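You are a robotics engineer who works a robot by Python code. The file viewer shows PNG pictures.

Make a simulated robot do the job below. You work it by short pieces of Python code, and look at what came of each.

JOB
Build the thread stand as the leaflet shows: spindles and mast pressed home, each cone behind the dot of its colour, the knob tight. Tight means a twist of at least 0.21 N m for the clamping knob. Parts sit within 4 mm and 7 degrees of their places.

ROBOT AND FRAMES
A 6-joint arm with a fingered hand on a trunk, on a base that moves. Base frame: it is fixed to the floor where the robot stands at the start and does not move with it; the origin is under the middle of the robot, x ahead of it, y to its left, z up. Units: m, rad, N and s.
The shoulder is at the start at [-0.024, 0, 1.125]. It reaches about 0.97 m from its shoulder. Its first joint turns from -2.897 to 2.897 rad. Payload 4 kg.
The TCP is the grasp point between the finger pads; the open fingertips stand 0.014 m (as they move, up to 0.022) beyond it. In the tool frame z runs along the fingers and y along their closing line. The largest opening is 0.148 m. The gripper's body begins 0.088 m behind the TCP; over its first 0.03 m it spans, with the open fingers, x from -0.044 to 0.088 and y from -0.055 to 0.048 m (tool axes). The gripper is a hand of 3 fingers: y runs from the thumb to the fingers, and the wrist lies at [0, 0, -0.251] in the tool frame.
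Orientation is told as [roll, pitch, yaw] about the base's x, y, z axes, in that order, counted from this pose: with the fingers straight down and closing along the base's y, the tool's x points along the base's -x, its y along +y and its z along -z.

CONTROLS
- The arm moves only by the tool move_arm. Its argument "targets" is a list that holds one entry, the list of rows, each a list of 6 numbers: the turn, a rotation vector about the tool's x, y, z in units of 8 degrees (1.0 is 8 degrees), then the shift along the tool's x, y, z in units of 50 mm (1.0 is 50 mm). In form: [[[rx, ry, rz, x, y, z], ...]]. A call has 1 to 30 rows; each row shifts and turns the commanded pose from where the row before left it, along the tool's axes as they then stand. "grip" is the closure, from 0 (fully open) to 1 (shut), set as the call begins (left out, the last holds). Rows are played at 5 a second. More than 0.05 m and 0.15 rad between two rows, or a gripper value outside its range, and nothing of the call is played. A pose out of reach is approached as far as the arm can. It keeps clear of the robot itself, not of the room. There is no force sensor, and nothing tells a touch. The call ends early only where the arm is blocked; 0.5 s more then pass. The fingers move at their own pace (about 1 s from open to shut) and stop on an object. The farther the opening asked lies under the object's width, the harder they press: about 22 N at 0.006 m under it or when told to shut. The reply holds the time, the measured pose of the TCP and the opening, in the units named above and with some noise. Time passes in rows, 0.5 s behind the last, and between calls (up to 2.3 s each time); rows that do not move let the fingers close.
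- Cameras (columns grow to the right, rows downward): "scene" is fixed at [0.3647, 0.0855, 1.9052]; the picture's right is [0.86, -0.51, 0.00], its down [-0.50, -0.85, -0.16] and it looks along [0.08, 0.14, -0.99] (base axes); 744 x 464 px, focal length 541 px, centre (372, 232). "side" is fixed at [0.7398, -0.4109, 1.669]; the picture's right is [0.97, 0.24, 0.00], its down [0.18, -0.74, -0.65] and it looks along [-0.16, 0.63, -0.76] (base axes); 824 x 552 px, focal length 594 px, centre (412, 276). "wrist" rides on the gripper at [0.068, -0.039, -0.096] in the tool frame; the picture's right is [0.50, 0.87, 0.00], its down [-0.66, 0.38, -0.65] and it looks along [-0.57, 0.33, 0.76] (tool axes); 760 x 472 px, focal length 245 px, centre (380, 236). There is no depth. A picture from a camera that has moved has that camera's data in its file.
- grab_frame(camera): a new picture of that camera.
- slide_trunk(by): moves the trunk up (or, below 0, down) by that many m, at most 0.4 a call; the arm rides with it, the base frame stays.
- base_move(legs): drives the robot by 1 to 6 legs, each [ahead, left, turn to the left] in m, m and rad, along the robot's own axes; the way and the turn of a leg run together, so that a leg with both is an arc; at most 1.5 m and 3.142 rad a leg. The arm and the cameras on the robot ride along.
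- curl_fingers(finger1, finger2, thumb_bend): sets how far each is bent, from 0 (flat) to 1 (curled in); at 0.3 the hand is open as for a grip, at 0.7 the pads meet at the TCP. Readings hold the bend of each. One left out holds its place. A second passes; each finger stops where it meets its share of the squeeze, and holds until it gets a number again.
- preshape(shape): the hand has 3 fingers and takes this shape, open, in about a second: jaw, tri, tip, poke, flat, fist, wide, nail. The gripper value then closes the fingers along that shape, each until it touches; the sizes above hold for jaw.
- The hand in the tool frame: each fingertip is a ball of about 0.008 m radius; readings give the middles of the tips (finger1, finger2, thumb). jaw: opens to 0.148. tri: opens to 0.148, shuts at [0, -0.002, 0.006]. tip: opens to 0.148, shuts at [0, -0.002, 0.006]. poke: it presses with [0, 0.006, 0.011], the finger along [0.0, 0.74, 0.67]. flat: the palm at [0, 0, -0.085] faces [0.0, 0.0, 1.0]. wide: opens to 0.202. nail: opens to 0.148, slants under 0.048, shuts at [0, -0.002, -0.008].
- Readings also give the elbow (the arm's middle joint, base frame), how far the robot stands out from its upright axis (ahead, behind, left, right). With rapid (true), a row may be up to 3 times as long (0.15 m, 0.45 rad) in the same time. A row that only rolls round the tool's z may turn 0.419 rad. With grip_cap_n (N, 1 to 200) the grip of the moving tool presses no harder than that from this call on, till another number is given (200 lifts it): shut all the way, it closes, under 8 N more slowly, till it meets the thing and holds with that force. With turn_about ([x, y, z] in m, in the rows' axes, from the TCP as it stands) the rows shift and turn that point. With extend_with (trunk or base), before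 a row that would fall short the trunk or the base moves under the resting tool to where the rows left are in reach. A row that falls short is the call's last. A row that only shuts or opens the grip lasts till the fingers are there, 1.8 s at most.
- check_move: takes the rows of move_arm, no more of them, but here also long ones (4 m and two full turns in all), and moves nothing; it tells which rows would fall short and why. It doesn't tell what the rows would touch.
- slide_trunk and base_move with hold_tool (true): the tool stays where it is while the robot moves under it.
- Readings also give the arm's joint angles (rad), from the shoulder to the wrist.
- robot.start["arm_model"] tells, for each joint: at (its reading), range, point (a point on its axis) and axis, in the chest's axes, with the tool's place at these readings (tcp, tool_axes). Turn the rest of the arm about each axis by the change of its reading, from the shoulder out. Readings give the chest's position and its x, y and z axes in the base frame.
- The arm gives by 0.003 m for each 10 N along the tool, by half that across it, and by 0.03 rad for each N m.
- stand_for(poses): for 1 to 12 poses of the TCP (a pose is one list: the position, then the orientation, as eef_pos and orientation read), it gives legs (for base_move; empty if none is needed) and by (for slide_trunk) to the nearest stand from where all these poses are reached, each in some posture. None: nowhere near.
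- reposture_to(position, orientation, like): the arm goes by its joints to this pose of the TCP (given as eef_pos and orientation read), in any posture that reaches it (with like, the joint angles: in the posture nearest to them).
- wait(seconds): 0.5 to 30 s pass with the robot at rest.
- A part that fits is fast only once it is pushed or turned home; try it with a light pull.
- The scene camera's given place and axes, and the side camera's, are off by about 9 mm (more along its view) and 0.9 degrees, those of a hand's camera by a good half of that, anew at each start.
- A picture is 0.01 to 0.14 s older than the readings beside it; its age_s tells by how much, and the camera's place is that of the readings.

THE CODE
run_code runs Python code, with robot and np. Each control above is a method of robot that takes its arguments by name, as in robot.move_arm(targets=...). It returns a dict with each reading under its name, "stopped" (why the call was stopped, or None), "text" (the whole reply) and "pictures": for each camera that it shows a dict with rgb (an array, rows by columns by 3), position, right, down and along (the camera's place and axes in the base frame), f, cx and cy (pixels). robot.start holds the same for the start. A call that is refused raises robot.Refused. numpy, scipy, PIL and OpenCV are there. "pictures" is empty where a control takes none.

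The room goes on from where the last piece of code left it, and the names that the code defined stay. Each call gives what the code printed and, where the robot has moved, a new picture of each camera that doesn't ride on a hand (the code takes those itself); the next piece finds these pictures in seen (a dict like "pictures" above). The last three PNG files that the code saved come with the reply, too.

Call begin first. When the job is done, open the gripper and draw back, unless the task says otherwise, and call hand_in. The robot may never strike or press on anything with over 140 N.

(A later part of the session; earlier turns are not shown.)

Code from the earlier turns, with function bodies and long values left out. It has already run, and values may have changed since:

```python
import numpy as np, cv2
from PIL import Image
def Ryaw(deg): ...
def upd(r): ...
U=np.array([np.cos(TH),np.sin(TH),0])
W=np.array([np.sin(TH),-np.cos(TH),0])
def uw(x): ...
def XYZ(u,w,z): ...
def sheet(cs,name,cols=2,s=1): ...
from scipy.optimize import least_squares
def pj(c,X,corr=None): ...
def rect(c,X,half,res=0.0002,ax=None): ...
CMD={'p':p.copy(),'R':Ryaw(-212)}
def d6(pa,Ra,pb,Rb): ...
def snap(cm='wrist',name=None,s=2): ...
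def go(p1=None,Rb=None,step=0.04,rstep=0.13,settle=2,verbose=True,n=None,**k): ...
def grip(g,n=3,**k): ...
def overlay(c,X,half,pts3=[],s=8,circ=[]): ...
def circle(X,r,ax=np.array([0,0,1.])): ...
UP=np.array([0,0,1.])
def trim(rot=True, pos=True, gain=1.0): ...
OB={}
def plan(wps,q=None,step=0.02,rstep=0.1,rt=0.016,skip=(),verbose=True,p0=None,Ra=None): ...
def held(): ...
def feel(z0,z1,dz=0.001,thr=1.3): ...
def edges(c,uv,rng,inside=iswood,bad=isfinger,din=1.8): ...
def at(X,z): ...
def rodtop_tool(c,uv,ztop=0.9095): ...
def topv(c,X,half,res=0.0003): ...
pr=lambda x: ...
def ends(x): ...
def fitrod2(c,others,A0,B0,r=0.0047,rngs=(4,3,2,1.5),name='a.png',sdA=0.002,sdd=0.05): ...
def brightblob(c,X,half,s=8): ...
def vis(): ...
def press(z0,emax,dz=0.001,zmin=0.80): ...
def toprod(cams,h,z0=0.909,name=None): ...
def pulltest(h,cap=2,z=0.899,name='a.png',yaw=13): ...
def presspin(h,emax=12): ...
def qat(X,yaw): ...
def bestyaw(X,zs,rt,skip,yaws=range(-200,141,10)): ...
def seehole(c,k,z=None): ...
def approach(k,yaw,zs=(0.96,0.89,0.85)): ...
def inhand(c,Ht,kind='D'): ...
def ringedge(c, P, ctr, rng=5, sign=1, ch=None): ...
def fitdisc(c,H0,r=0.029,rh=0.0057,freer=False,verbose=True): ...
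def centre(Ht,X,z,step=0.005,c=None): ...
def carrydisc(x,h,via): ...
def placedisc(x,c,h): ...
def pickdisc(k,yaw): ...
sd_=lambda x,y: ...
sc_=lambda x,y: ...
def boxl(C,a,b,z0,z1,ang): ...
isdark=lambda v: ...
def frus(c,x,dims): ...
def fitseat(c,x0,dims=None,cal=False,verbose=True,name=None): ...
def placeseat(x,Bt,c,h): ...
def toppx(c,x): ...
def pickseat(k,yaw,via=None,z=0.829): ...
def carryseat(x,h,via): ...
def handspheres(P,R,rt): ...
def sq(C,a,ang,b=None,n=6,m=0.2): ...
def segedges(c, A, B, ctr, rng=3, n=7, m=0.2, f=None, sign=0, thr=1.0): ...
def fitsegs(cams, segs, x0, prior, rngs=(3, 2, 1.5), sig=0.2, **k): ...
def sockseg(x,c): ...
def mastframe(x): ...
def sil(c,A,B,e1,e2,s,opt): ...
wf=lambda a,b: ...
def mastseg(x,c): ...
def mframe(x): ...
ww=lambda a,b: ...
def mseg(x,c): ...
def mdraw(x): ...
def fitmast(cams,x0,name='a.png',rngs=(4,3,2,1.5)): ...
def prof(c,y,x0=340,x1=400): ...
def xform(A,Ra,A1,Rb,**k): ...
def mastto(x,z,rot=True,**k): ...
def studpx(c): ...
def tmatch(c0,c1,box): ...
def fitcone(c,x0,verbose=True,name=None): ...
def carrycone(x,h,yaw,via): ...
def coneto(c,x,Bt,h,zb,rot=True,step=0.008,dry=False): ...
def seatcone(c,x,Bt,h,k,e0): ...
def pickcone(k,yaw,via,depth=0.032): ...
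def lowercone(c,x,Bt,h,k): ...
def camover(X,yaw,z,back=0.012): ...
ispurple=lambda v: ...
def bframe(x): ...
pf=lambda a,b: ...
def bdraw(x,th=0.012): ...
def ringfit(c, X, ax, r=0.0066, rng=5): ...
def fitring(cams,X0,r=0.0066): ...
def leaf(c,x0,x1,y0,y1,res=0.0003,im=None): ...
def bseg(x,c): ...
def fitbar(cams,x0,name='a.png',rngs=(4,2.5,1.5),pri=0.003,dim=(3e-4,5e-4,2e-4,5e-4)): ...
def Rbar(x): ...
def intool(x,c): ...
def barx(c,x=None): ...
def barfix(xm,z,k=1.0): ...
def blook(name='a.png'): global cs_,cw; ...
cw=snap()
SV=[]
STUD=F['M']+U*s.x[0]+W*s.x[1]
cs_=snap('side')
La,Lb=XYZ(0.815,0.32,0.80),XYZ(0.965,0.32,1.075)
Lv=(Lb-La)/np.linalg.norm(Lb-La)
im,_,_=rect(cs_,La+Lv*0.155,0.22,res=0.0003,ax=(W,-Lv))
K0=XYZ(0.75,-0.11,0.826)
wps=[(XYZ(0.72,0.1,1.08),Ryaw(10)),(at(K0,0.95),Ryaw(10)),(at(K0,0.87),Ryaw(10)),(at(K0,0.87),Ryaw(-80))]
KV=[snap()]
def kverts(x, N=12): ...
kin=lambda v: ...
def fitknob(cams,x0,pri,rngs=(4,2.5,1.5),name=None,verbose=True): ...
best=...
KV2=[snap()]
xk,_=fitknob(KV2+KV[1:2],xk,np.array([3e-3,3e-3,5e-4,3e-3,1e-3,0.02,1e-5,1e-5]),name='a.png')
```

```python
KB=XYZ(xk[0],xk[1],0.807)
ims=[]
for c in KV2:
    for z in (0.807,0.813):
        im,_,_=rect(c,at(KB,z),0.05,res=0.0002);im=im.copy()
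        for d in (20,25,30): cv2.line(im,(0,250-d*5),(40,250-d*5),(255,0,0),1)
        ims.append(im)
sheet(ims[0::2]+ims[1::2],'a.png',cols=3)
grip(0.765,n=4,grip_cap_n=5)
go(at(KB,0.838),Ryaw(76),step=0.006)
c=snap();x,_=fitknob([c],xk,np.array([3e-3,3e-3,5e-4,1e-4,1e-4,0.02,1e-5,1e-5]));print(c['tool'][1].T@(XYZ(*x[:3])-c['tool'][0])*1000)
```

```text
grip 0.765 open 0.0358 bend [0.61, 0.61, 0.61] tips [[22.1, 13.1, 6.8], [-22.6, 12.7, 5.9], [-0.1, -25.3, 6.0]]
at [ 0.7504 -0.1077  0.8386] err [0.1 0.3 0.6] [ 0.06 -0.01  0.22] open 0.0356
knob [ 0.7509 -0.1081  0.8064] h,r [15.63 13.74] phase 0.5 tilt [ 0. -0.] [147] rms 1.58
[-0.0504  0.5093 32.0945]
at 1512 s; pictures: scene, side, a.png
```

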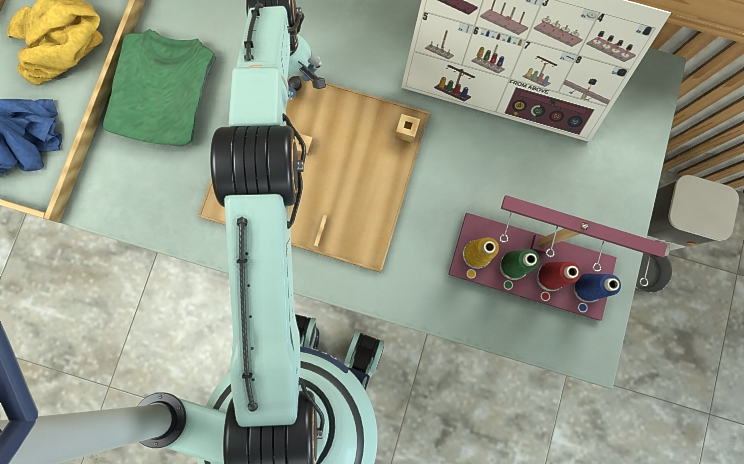

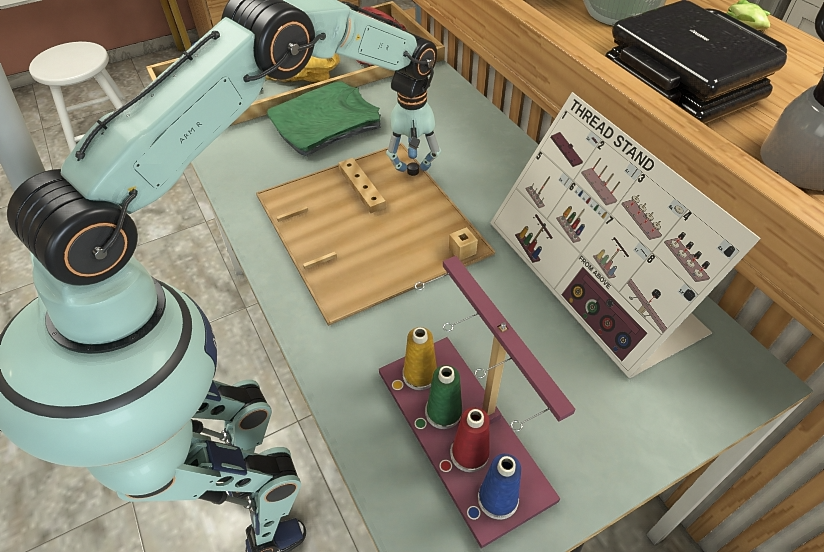

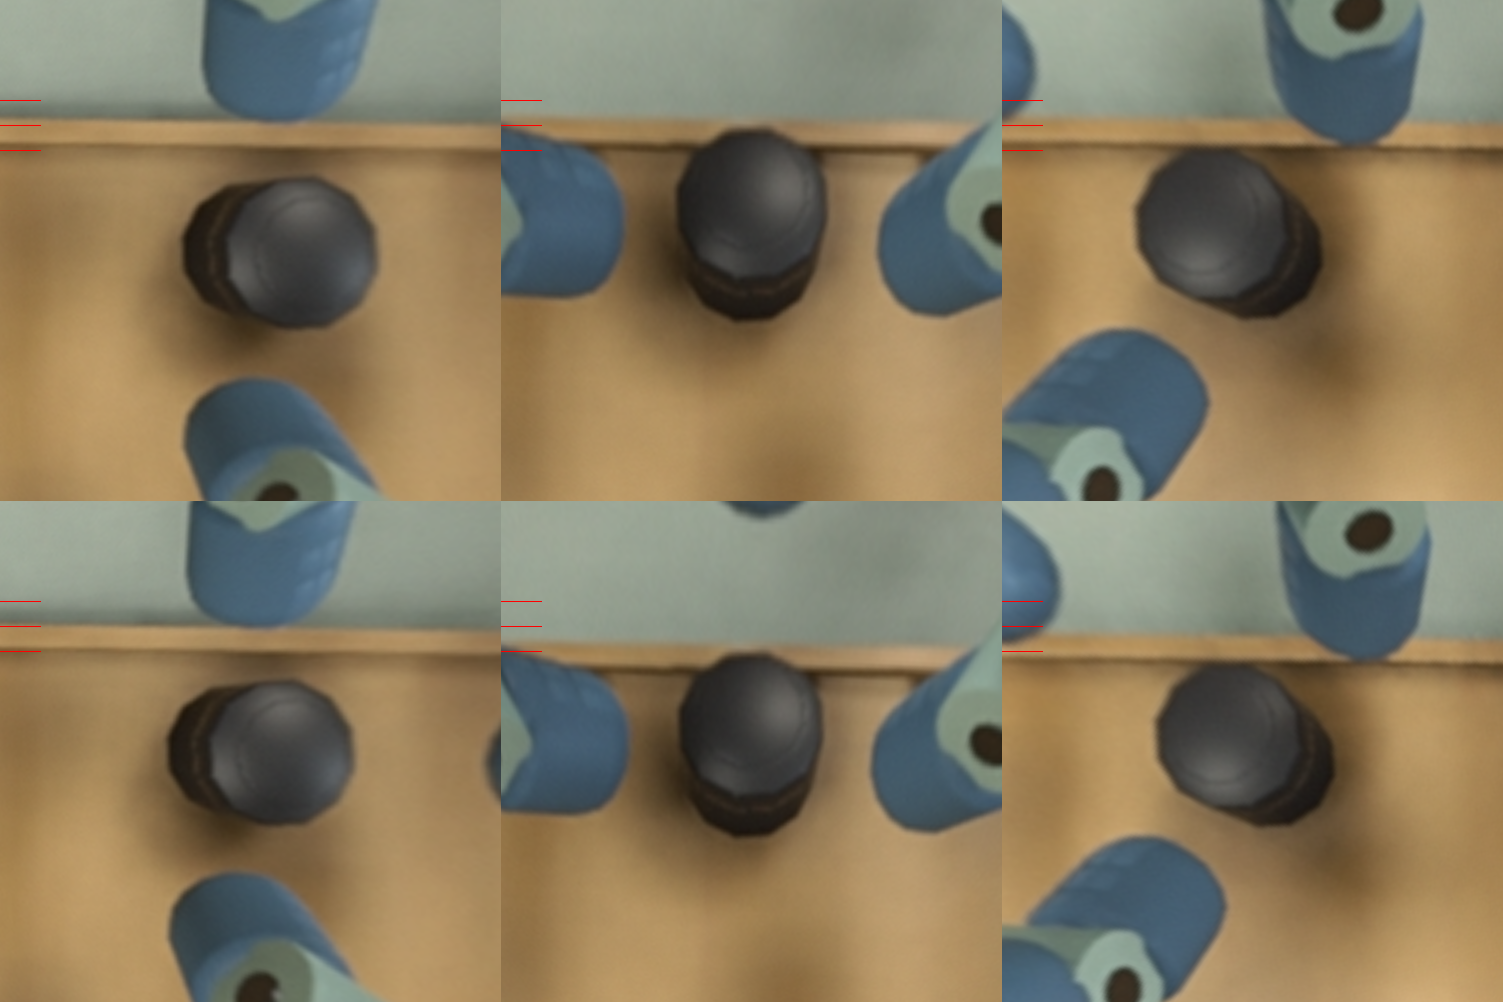

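```python
KB=XYZ(0.7505,-0.108,0.807)
go(at(KB,0.828),Ryaw(75.5),step=0.005)
feel(0.825,0.822)
grip(1.0,n=10,grip_cap_n=5)
ck0=snap()
go(CMD['p']+UP*0.012,step=0.004);print(held())
ck1=snap()
go(CMD['p']+UP*0.03,step=0.008);print(held())
ck2=snap()
sheet([overlay(c,c['tool'][0]-UP*0.005,60,[],s=5) for c in(ck0,ck1,ck2)],'a.png',cols=3)
```

```text
at [ 0.7501 -0.1073  0.8296] err [-0.4  0.7  1.6] [0.   0.01 0.17] open 0.0356
0.825 [-0.4  0.4  0.7 -0.  -0.1  0.2] 0.0356
0.824 [ 0.3 -0.1  0.8  0.   0.   0.2] 0.0356
0.823 [ 0.4 -0.3  0.6  0.   0.   0.2] 0.0356
0.822 [-0.1  0.1  0.5 -0.  -0.   0.2] 0.0356
grip 1.0 open 0.0239 bend [0.63, 0.64, 0.64] tips [[17.9, 11.7, 5.6], [-17.3, 10.5, 5.8], [-0.5, -17.5, 5.4]]
at [ 0.7503 -0.1076  0.834 ] err [-0.2  0.4  0. ] [-0.02 -0.02  0.16] open 0.0222
(0.0222, [[17.9, 11.7, 5.6], [-17.3, 10.5, 5.8], [0.1, -19.1, 6.2]])
at [ 0.7503 -0.1074  0.8649] err [-0.2  0.6  0.9] [ 0.02 -0.    0.13] open 0.0217
(0.0217, [[17.9, 11.7, 5.6], [-17.3, 10.5, 5.8], [0.1, -19.1, 6.2]])
at 1521 s; pictures: scene, side, a.png
```

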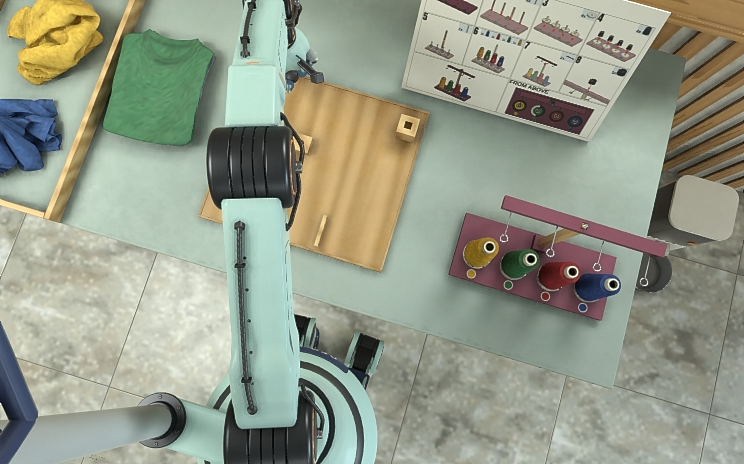

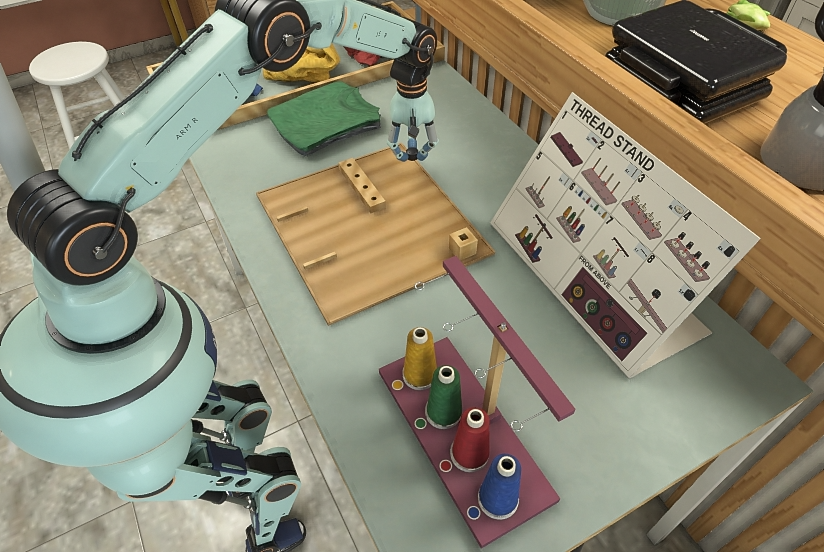

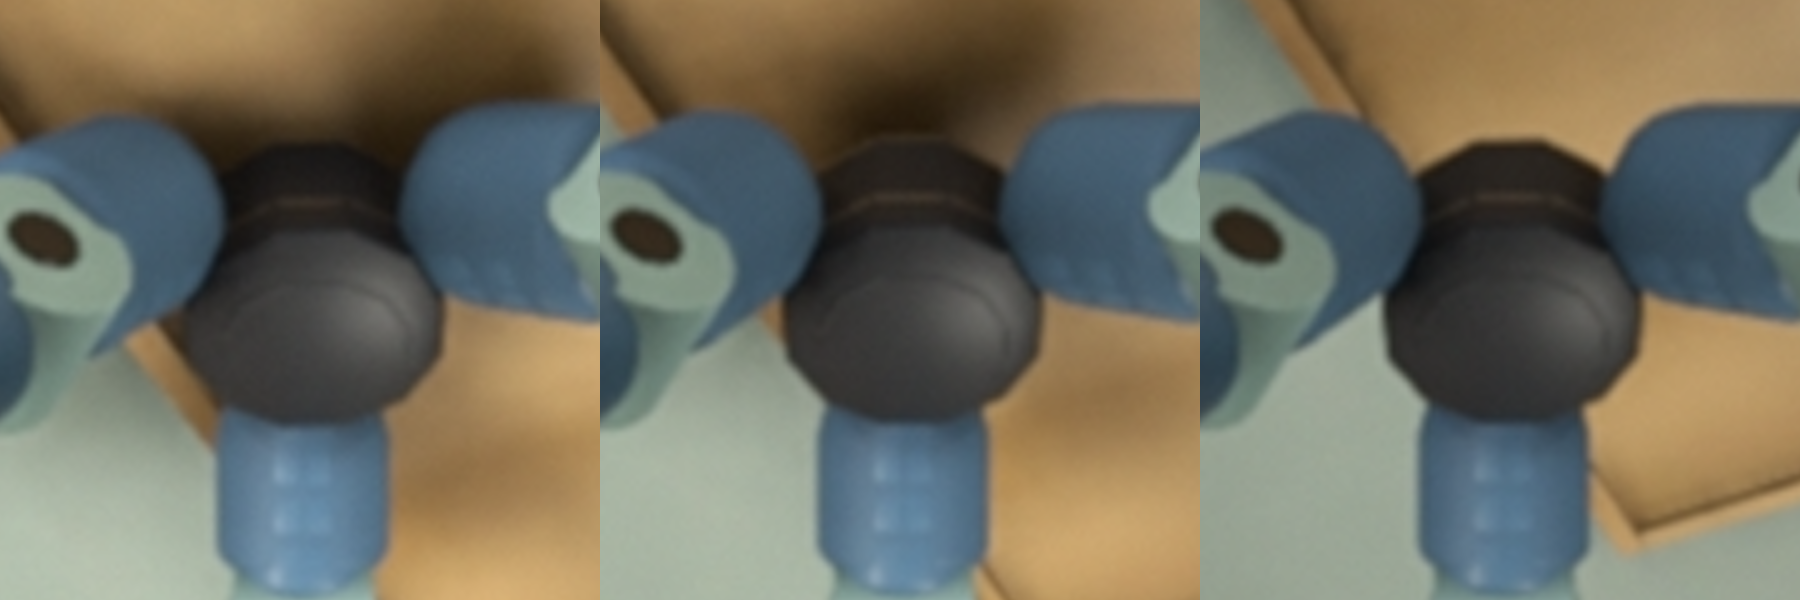

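```python
upd(robot.wait(seconds=4));ck3=snap();print(held(),tmatch(ck2,ck3,(355,190,410,245)),tmatch(ck1,ck2,(360,200,400,240)))
def kinhand(c,g=None,name=None,tp=0.003):
    p,R=c['tool'];Bt,zt,ph=g if g is not None else (np.array([0,0,0.0155]),np.array([0,0,-1.]),0.)
    ez=R@zt;yaw=np.arctan2(-R[1,0],-R[0,0])
    x0=np.r_[uw(p+R@Bt),0.0156,0.01378,(yaw+ph)/10,ez@U/10,ez@W/10]
    x,_=fitknob([c],x0,np.array([3e-3,3e-3,2e-3,3e-5,3e-5,0.02,tp,tp]),name=name,verbose=False,rngs=(3,2,1.5))
    _,_,B,ez=kverts(x);g=(R.T@(B-p),R.T@ez,x[5]*10-yaw)
    print('knob bottom in tool',np.round(g[0]*1000,2),'tilt',np.round(np.degrees(g[1][:2]),1),'phase',round(np.degrees(g[2]),1),'world',np.round(x[:3],4));return g
G=kinhand(ck3,(np.array([0,0,0.0155]),np.array([0,0,-1.]),np.radians(15)),name='a.png')
for c in(ck1,ck2): kinhand(c,G)
kinhand(ck3,G,tp=1e-5);
```

```text
(0.0217, [[17.9, 11.7, 5.6], [-17.3, 10.5, 5.8], [0.1, -19.1, 6.2]]) [ 0.0001 -0.0199] [0.1717 0.2817]
knob bottom in tool [-0.39  1.55 16.98] tilt [0.1 0.6] phase 16.0 world [ 0.7497 -0.1087  0.8479]
knob bottom in tool [-0.21  1.47 16.58] tilt [0.4 0. ] phase 16.4 world [ 0.7498 -0.1087  0.8178]
knob bottom in tool [-0.4   1.55 17.04] tilt [-0.2  0.7] phase 15.9 world [ 0.7498 -0.1087  0.8479]
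knob bottom in tool [-0.4   1.55 17.  ] tilt [0.1 0.6] phase 16.2 world [ 0.7498 -0.1087  0.8479]
at 1525 s; pictures: scene, side, a.png
```

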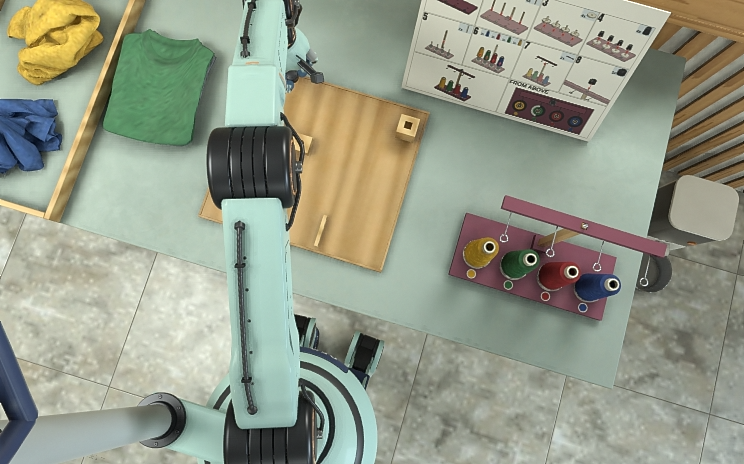

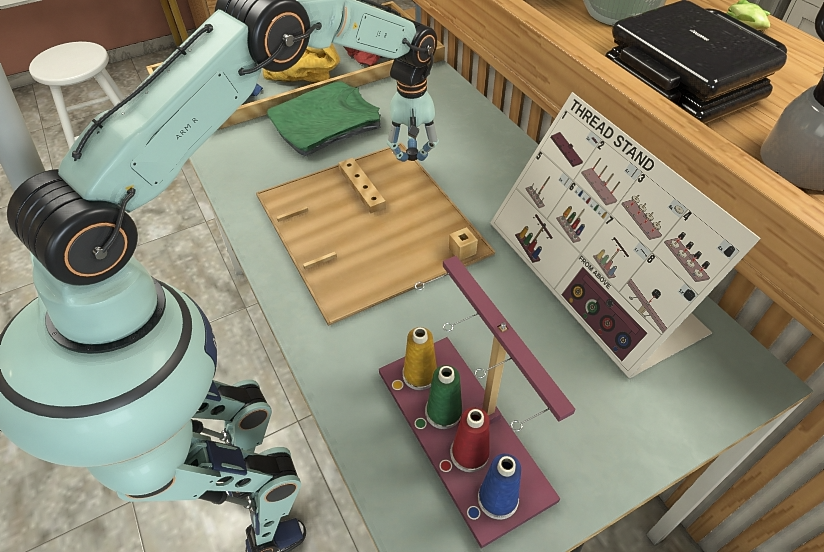

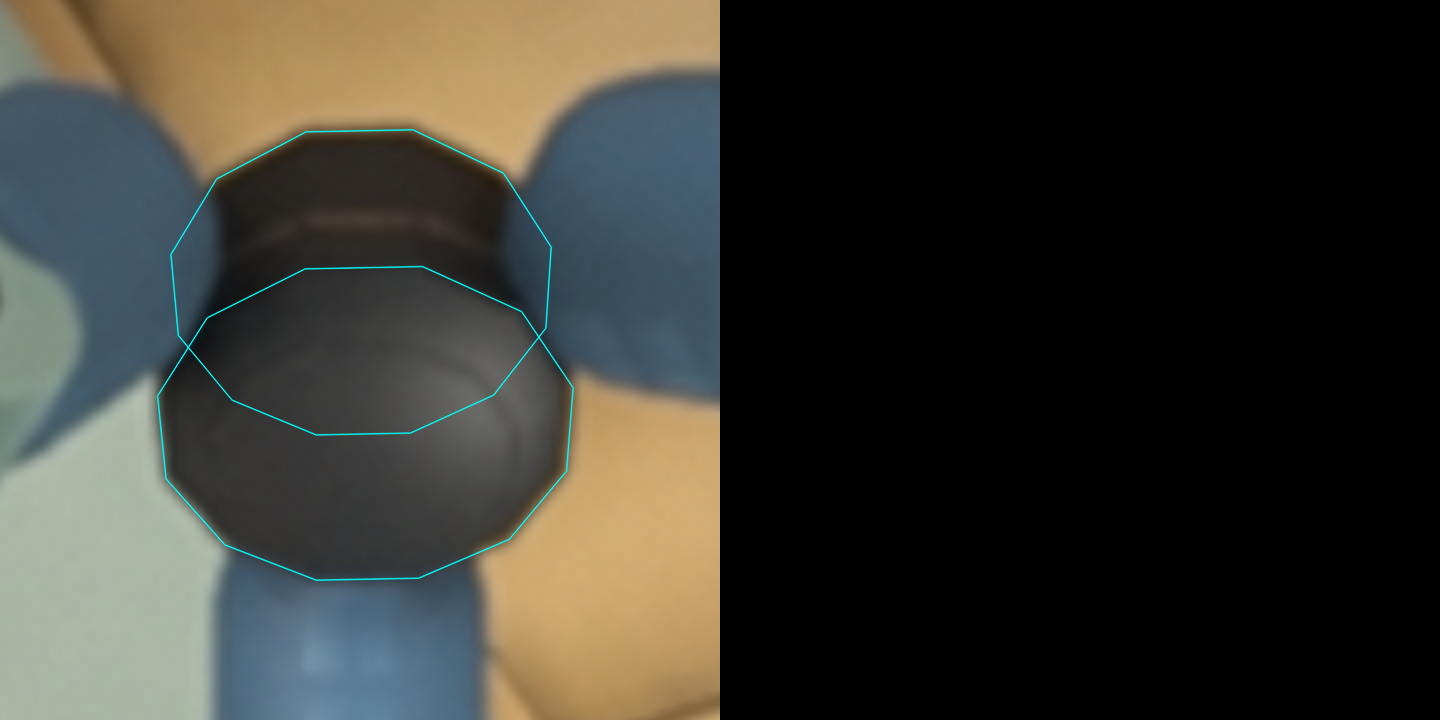

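```python
KT=np.array([0.0001,0.0012,0.0162])
def kpose(z,yaw,X=None):
    R=Ryaw(yaw);return at(STUD if X is None else X,z)-R@KT,R
del OB['knob']
wps=[(XYZ(0.72,-0.08,1.0),Ryaw(70)),(XYZ(0.62,0.15,1.12),Ryaw(66)),kpose(1.10,66)]
plan(wps,rt=0.022)
for w_ in wps: go(*w_,step=0.02)
trim(gain=0.8);go(*kpose(1.085,66),step=0.006);trim(gain=0.6)
def klook(name='a.png',fit=True):
    global cw,cs_,G
    cw=snap();cs_=snap('side');p,R=cw['tool'];B=p+R@KT
    print('knob bottom - stud',np.round(uw(B-STUD)*1000,1),'err',np.round(d6(p,R,CMD['p'],CMD['R']),2),held())
    if fit: G=kinhand(cw,G)
    x=np.r_[uw(B),0.0156,0.01378,(np.arctan2(-R[1,0],-R[0,0])+G[2])/10,0,0]
    mod=list(kverts(x)[:2])+[circle(STUD,0.003),sq(at(STUD,1.057),0.0103,0.0137)]
    sheet([overlay(k_,at(STUD,1.07),h_,m_,s=s_) for m_ in([],mod) for k_,h_,s_ in((cw,50,8),(cs_,25,16))],name,cols=2)
klook()
```

```text
[ 0.72 -0.08  1.  ] q [-0.31  0.66  1.22 -0.04  1.14 -1.72] ikerr 0.0 dq 0.04 [(('f0', 'table'), 68), (('f2', 'table'), 68), (('f1', 'table'), 68)]
[0.62 0.15 1.12] q [ 0.1   0.22  1.61  0.01  1.19 -2.08] ikerr 0.0 dq 0.05 [(('f0', 'rack11'), 175), (('f0', 'rack12'), 175), (('f0', 'rack10'), 175)]
[0.558 0.48  1.116] q [ 0.76  0.47  1.27  0.09  1.31 -2.76] ikerr 0.0 dq 0.05 [(('f2', 'mast'), 37), (('f0', 'mast'), 38), (('f1', 'mast'), 38)]
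at [ 0.7197 -0.0796  1.0001] err [-0.3  0.4  0.1] [ 0.04 -0.4   0.16] open 0.0231
at [0.6208 0.1511 1.1201] err [0.8 1.1 0.1] [ 0.32 -0.41 -0.08] open 0.0234
at [0.5569 0.4805 1.1166] err [-0.7  0.6  0.4] [-0.05 -0.17 -0.05] open 0.0227
at [0.5581 0.48   1.1018] err [0.6 0.1 0.6] [-0.06 -0.18 -0.06] open 0.0222
knob bottom - stud [ 0.4  0.2 19.8] err [ 0.18  0.07  0.33 -0.03 -0.08 -0.02] (0.0222, [[16.8, 9.6, 5.3], [-17.2, 9.6, 6.3], [0.9, -19.3, 6.6]])
knob bottom in tool [ 0.3   0.65 16.16] tilt [-2.7  2.1] phase 16.6 world [0.5574 0.4796 1.0859]
at 1536 s; pictures: scene, side, a.png
```

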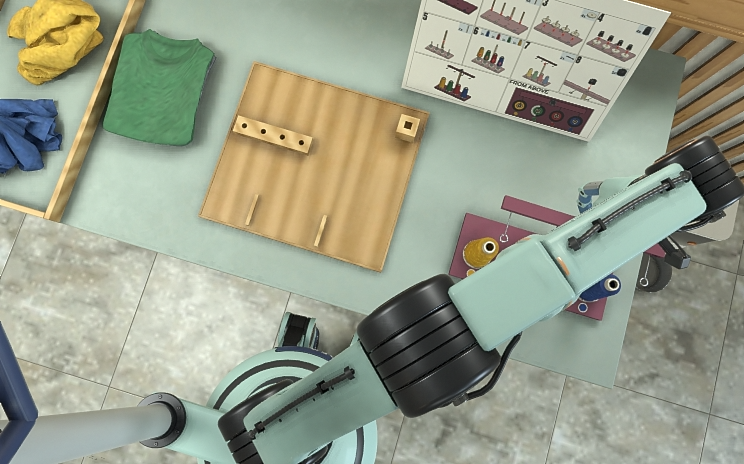

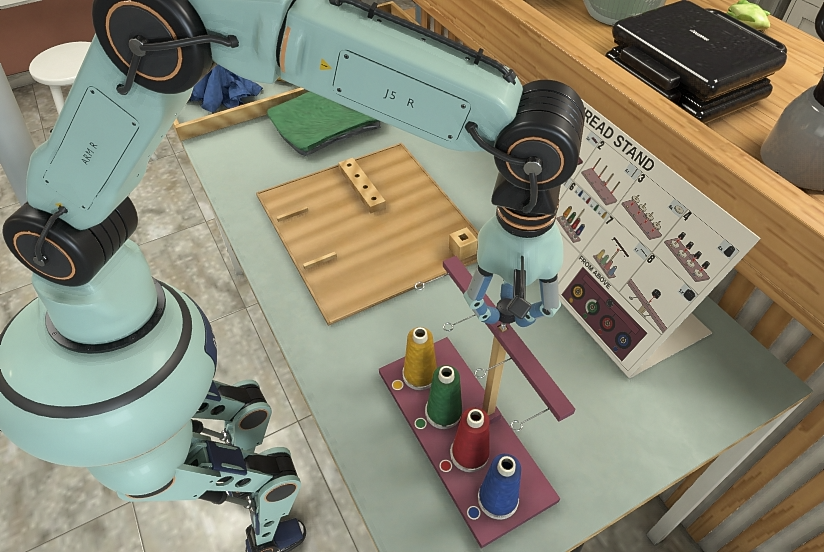

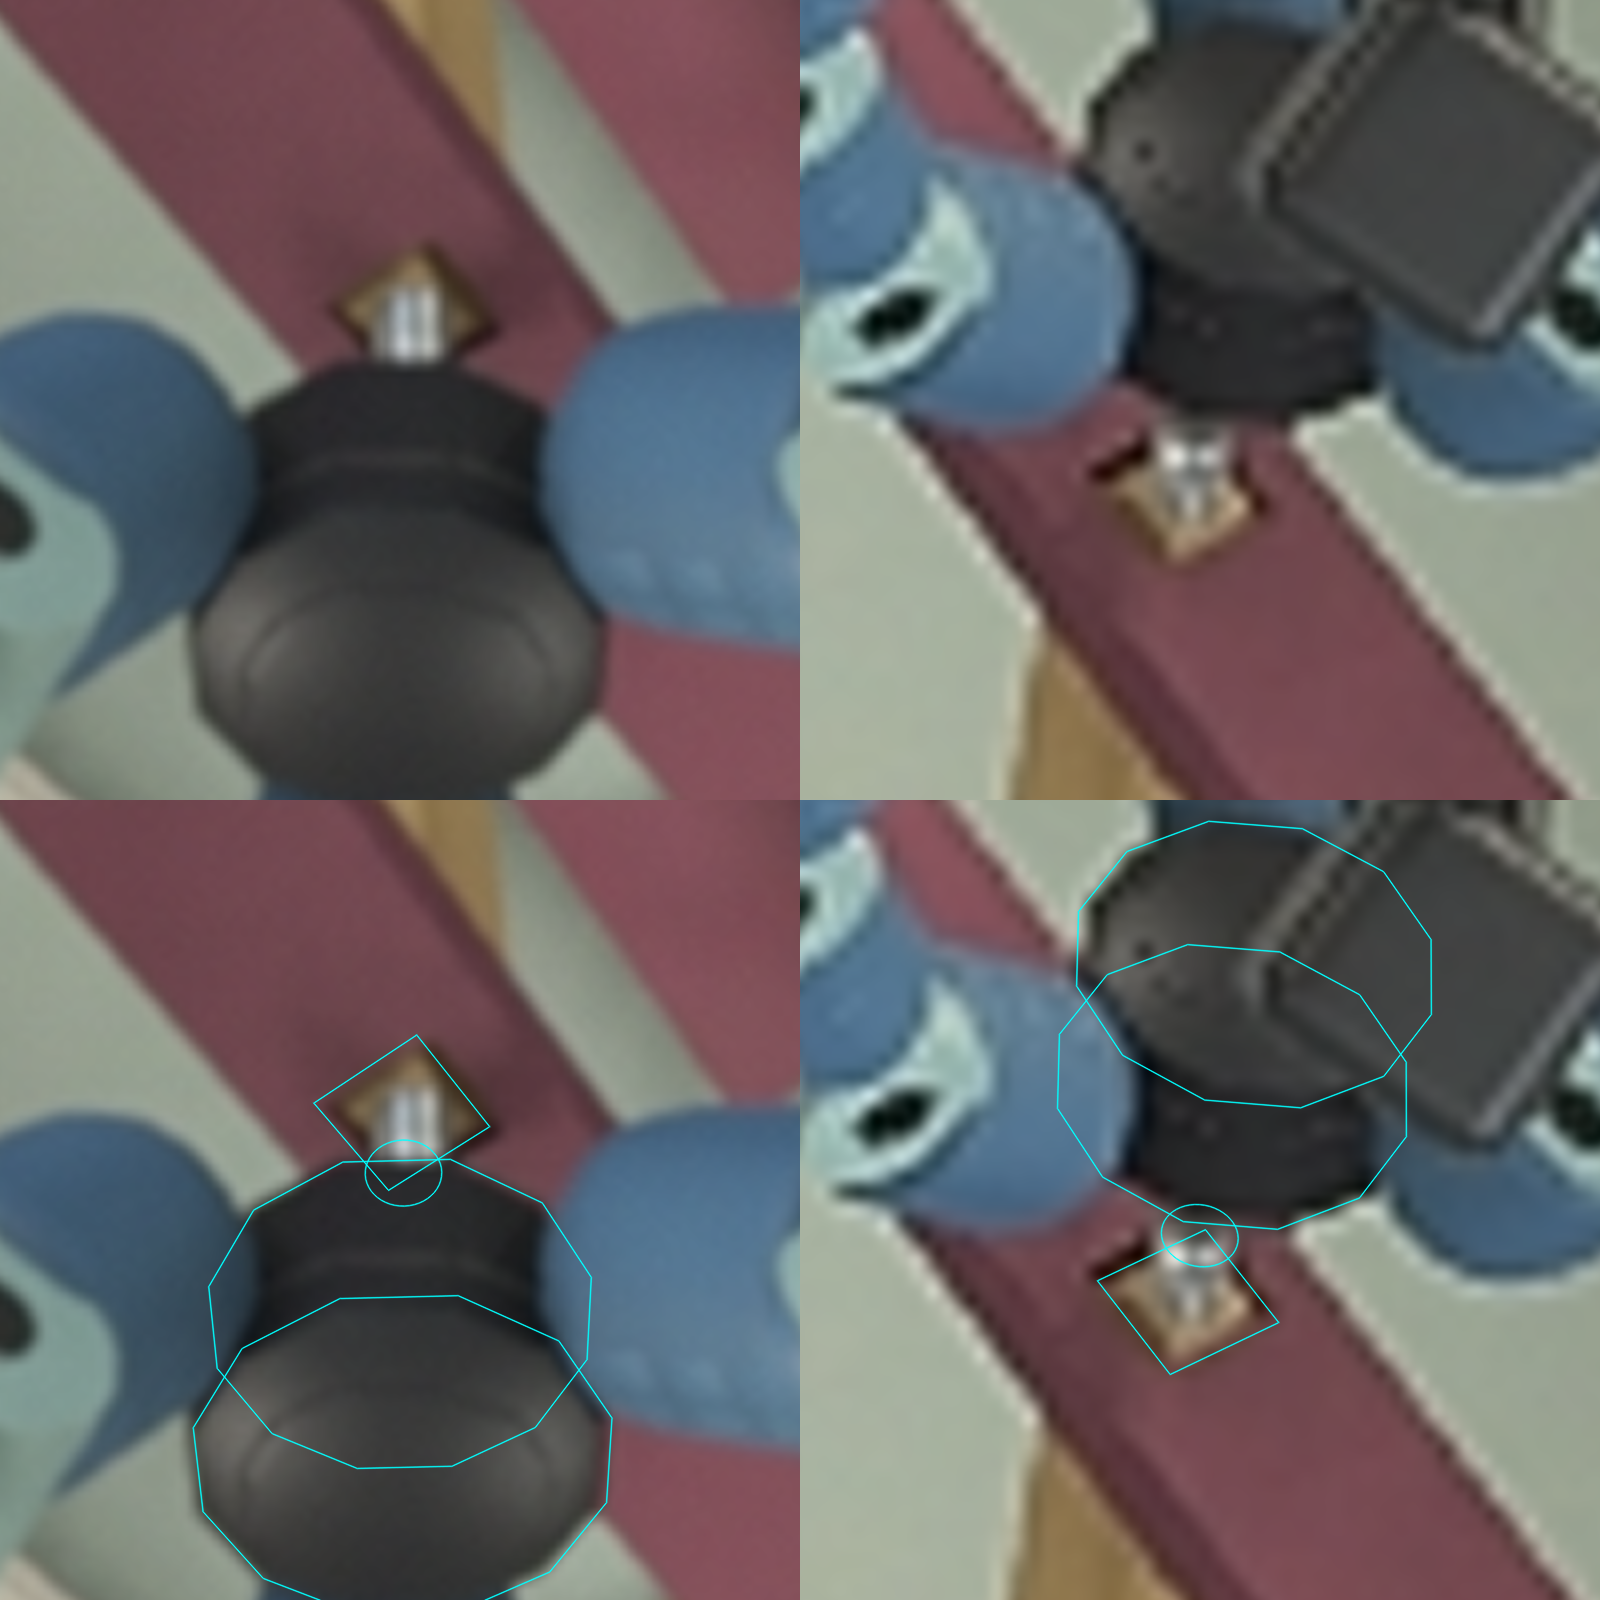

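```python
print(tmatch(ck3,cw,(362,186,402,204)),tmatch(ck3,cw,(356,222,410,246)))
cA=cw
go(*kpose(1.085,-45));cw=snap();cs_=snap('side');print(held())
def kfit2(cams,name='a.png',h=3e-5):
    p,R=cams[0]['tool'];ez=R@G[1];yaw=np.arctan2(-R[1,0],-R[0,0])
    x0=np.r_[uw(p+R@G[0]),0.0156,0.01378,(yaw+G[2])/10,ez@U/10,ez@W/10]
    x,_=fitknob(cams,x0,np.array([3e-3,3e-3,2e-3,h,h,0.02,0.005,0.005]),name=name,rngs=(3,2,1.5))
    _,_,B,ez=kverts(x);g=(R.T@(B-p),R.T@ez,x[5]*10-yaw);print('in tool',np.round(g[0]*1000,2),np.round(np.degrees(g[1][:2]),1));return g
g=kfit2([cw,cs_]);kinhand(cw,G)
sheet([np.array(cv2.resize(c['rgb'][170:260,338:428],None,fx=7,fy=7,interpolation=cv2.INTER_CUBIC)) for c in(ck3,cA,cw)],'b.png',cols=3)
```

```text
[-0.3703  0.5479] [-0.7756  0.7644]
at [0.5569 0.4795 1.1018] err [1.1 0.5 0.6] [0.04 0.38 0.09] open 0.0222
(0.0222, [[16.8, 9.6, 5.3], [-17.2, 9.6, 6.3], [0.9, -19.3, 6.6]])
knob [0.5577 0.4793 1.0856] h,r [15.6  13.77] phase -28.3 tilt [0.3 1.4] [55, 31] rms 1.3
in tool [ 0.16  0.95 16.16] [-1.4  0.6]
knob bottom in tool [-0.09  0.96 16.39] tilt [-0.5  0.7] phase 16.3 world [0.5577 0.4796 1.0854]
at 1539 s; pictures: scene, side, a.png, b.png
```

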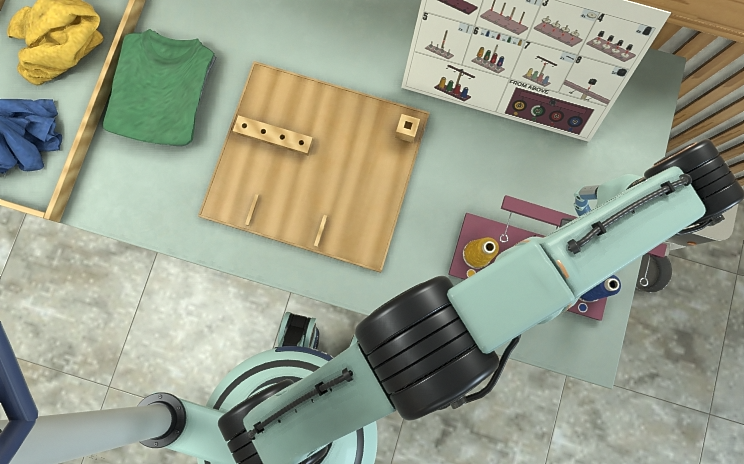

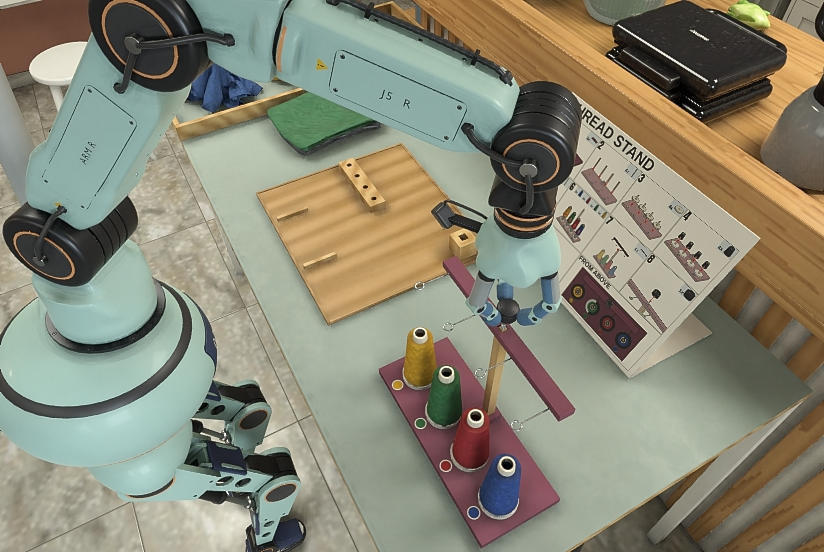

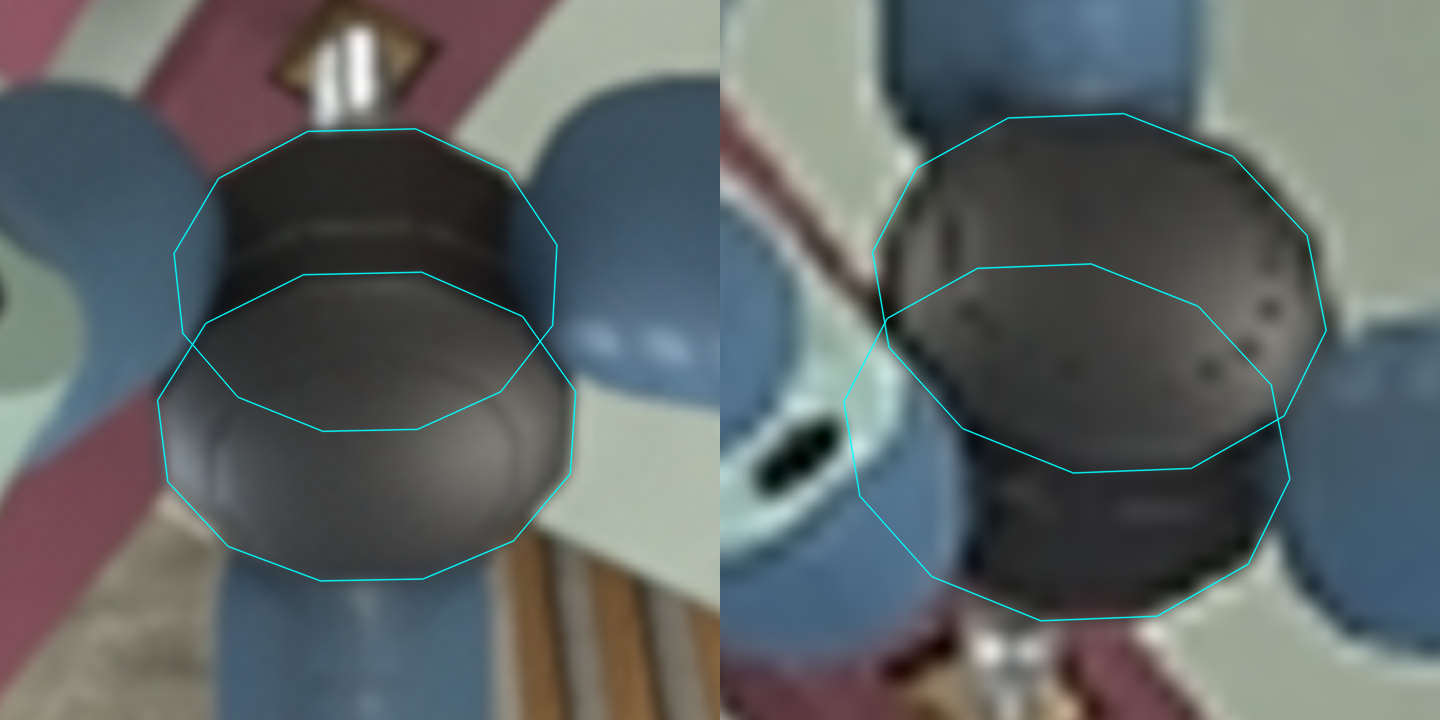

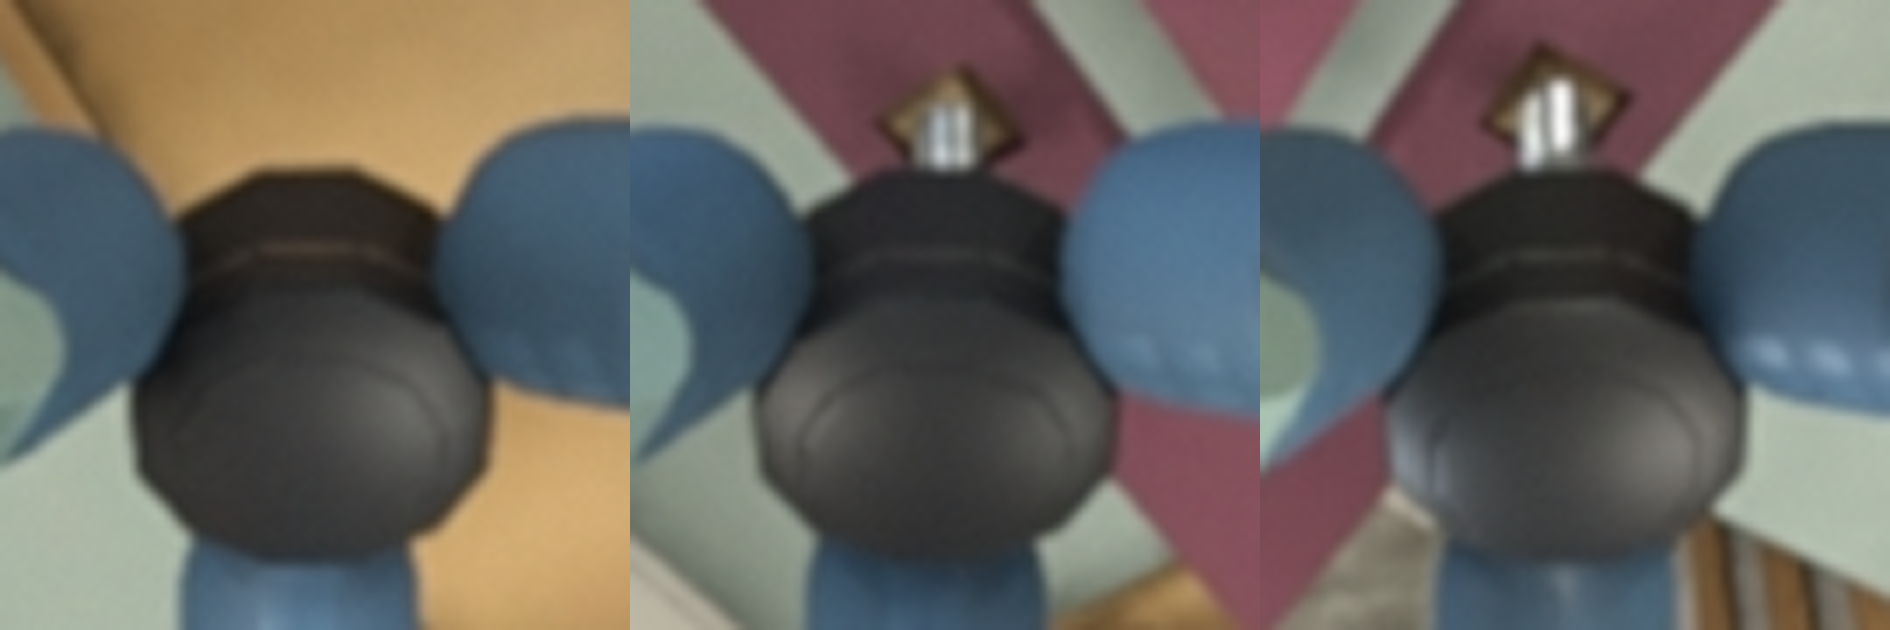

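```python
KT=np.array([0.0001,0.0009,0.0162]);G=(KT,np.array([-0.02,0.012,-1.]),np.radians(16.3))
go(*kpose(1.086,66))
def holeview(cs,name='a.png'):
    ims=[]
    for c in cs:
        im,_,_=rect(c,at(STUD,1.0572),0.012,res=0.00005);im=im.copy()
        P=sq(at(STUD,1.0572),0.0103,0.0137)-at(STUD,1.0572);q=np.c_[240+P@W/0.00005,240-P@U/0.00005]
        cv2.polylines(im,[np.round(q).astype(np.int32)],False,(0,255,255),1,cv2.LINE_AA)
        p,R=c['tool'];d=p+R@KT-STUD;cv2.drawMarker(im,(int(240+d@W/0.00005),int(240-d@U/0.00005)),(255,0,0),cv2.MARKER_CROSS,30,1);ims.append(im)
        print(np.round(uw(d)*1000,2))
    sheet(ims,name,cols=4)
cB=cw;cw=snap();holeview(SV+[cA,cB,cw,snap('side') if False else cw])
```

```text
at [0.5585 0.4805 1.1024] err [1.1 0.8 0.2] [ 0.26  0.08 -0.02] open 0.0227
[ 0.51 -1.5  17.93]
[ 0.95 -0.59 17.57]
[ 0.98 -0.01 18.05]
[-0.48 -0.11 17.62]
[ 0.5   0.46 19.83]
[ 0.6   0.57 19.6 ]
[ 1.32  1.26 20.29]
[ 1.32  1.26 20.29]
at 1543 s; pictures: scene, side, a.png
```

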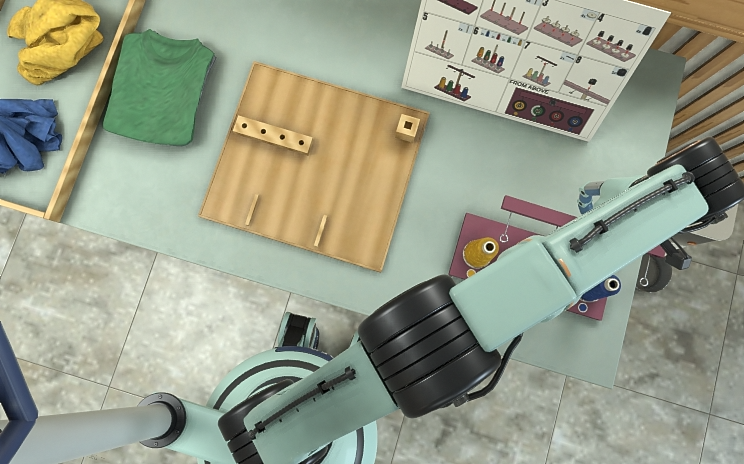

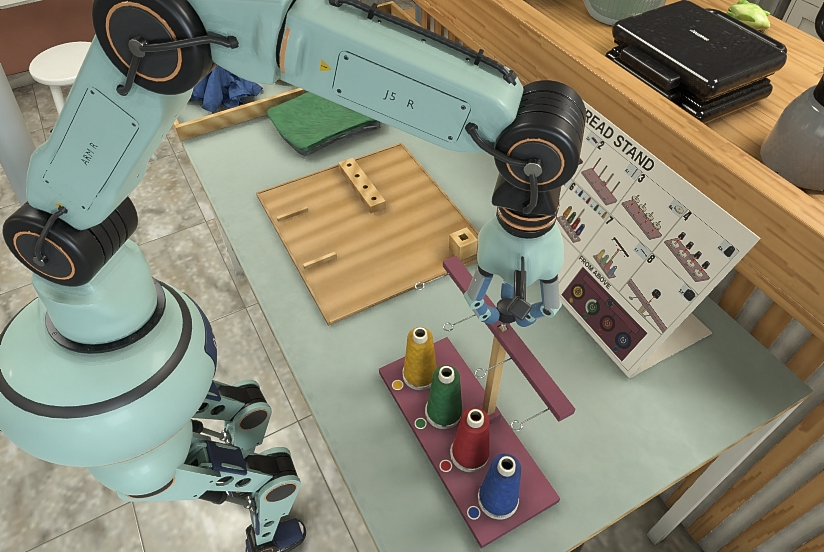

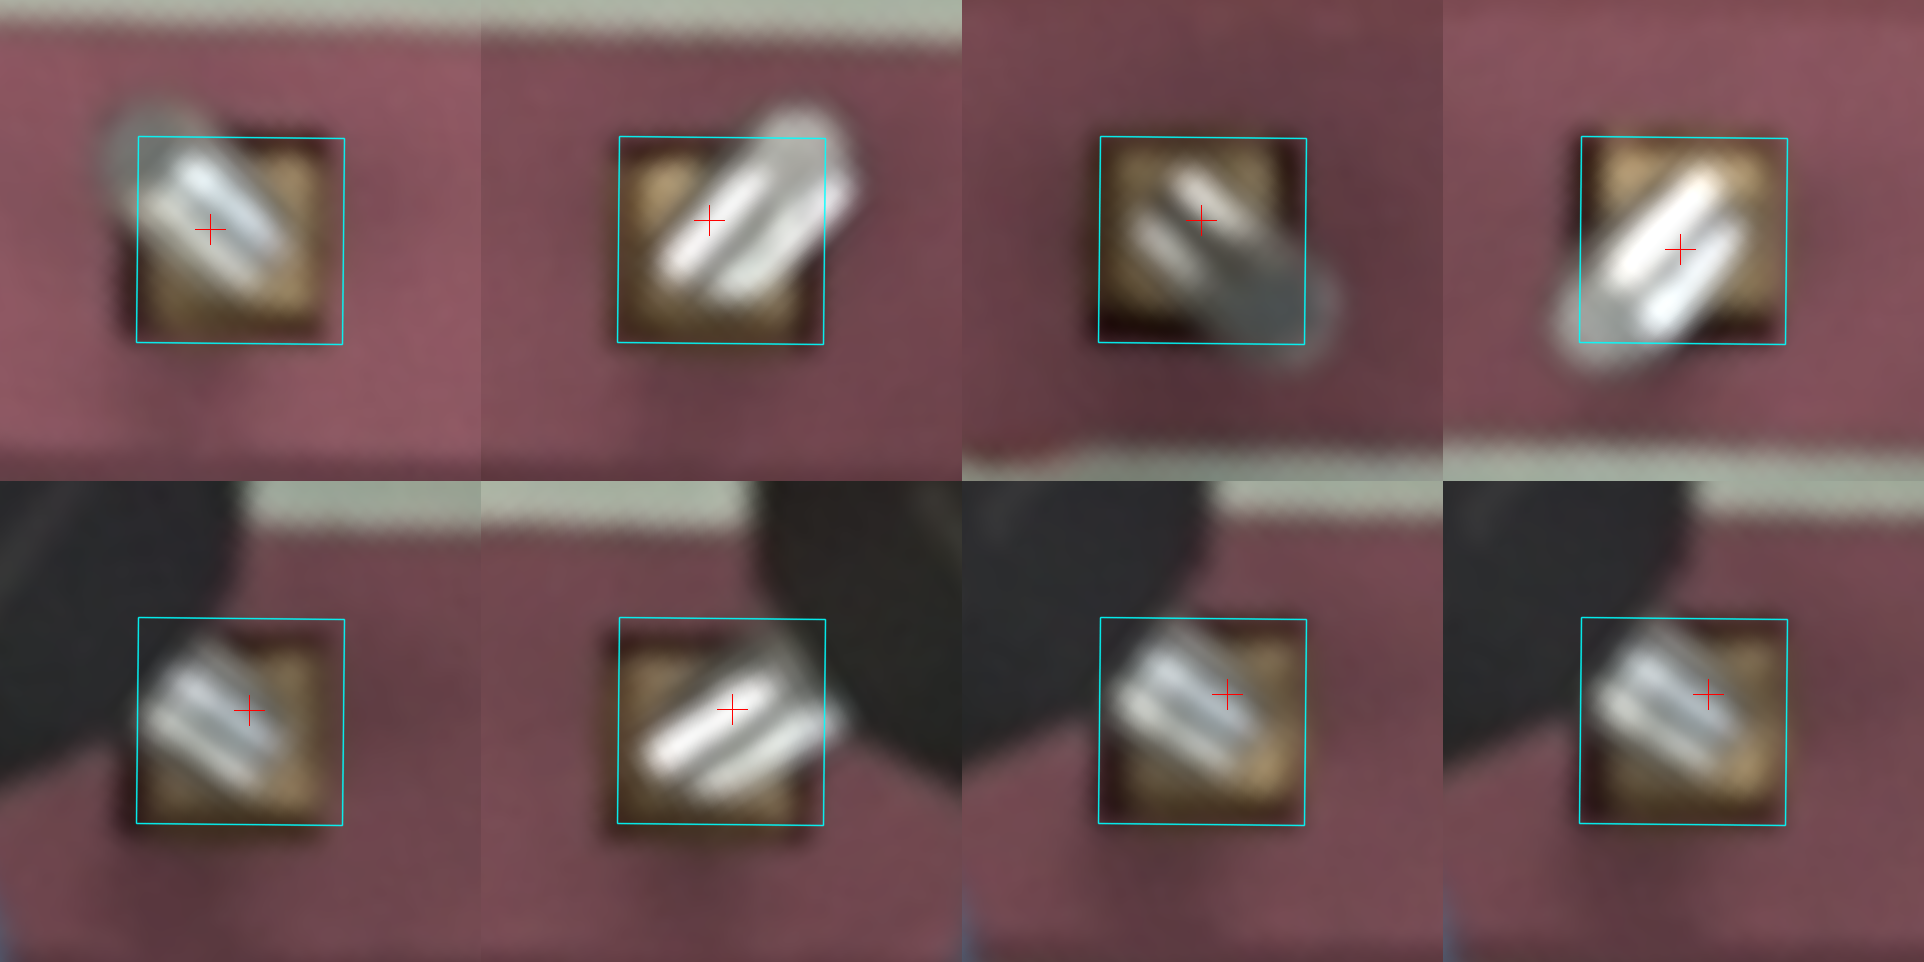

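```python
CMD['p']=CMD['p']+U*0.001+W*0.0009+UP*0.0003
go(*kpose(1.085,66));cw=snap();holeview([cw],'b.png')
go(*kpose(1.070,66),step=0.004);ca=snap();e0=d6(*ca['tool'],CMD['p'],CMD['R']);print(np.round(e0,2))
for z in np.arange(1.068,1.0595,-0.001):
    go(*kpose(z,66),step=0.004,verbose=False);c=snap();e=d6(*c['tool'],CMD['p'],CMD['R']);sl=tmatch(ca,c,(356,215,410,246))
    print(round(z,4),np.round(e,1),np.round(sl,2),held())
    if e[2]>1.4 or np.abs(sl).max()>0.8: break
klook()
```

```text
at [0.5572 0.4796 1.1013] err [-0.2 -0.   0.1] [ 0.3   0.06 -0.13] open 0.0227
[-0.1   0.11 19.12]
at [0.5576 0.479  1.0865] err [ 0.1 -0.6  0.3] [ 0.36  0.06 -0.07] open 0.0226
[ 0.08 -0.45  0.5   0.34  0.05 -0.08]
1.068 [ 0.1 -0.3  1.6  0.3  0.1 -0.1] [-0.36  0.42] (0.0232, [[18.1, 10.9, 6.7], [-17.0, 10.4, 6.6], [0.9, -19.3, 6.6]])
knob bottom - stud [ 0.2 -0.4  3.6] err [ 0.14 -0.35  1.61  0.31  0.09 -0.08] (0.0232, [[18.1, 10.9, 6.7], [-17.0, 10.4, 6.6], [0.9, -19.3, 6.6]])
knob bottom in tool [ 2.05 -0.66 14.14] tilt [-0.8  3.9] phase 17.2 world [0.556  0.4806 1.0717]
at 1546 s; pictures: scene, side, b.png, a.png
```

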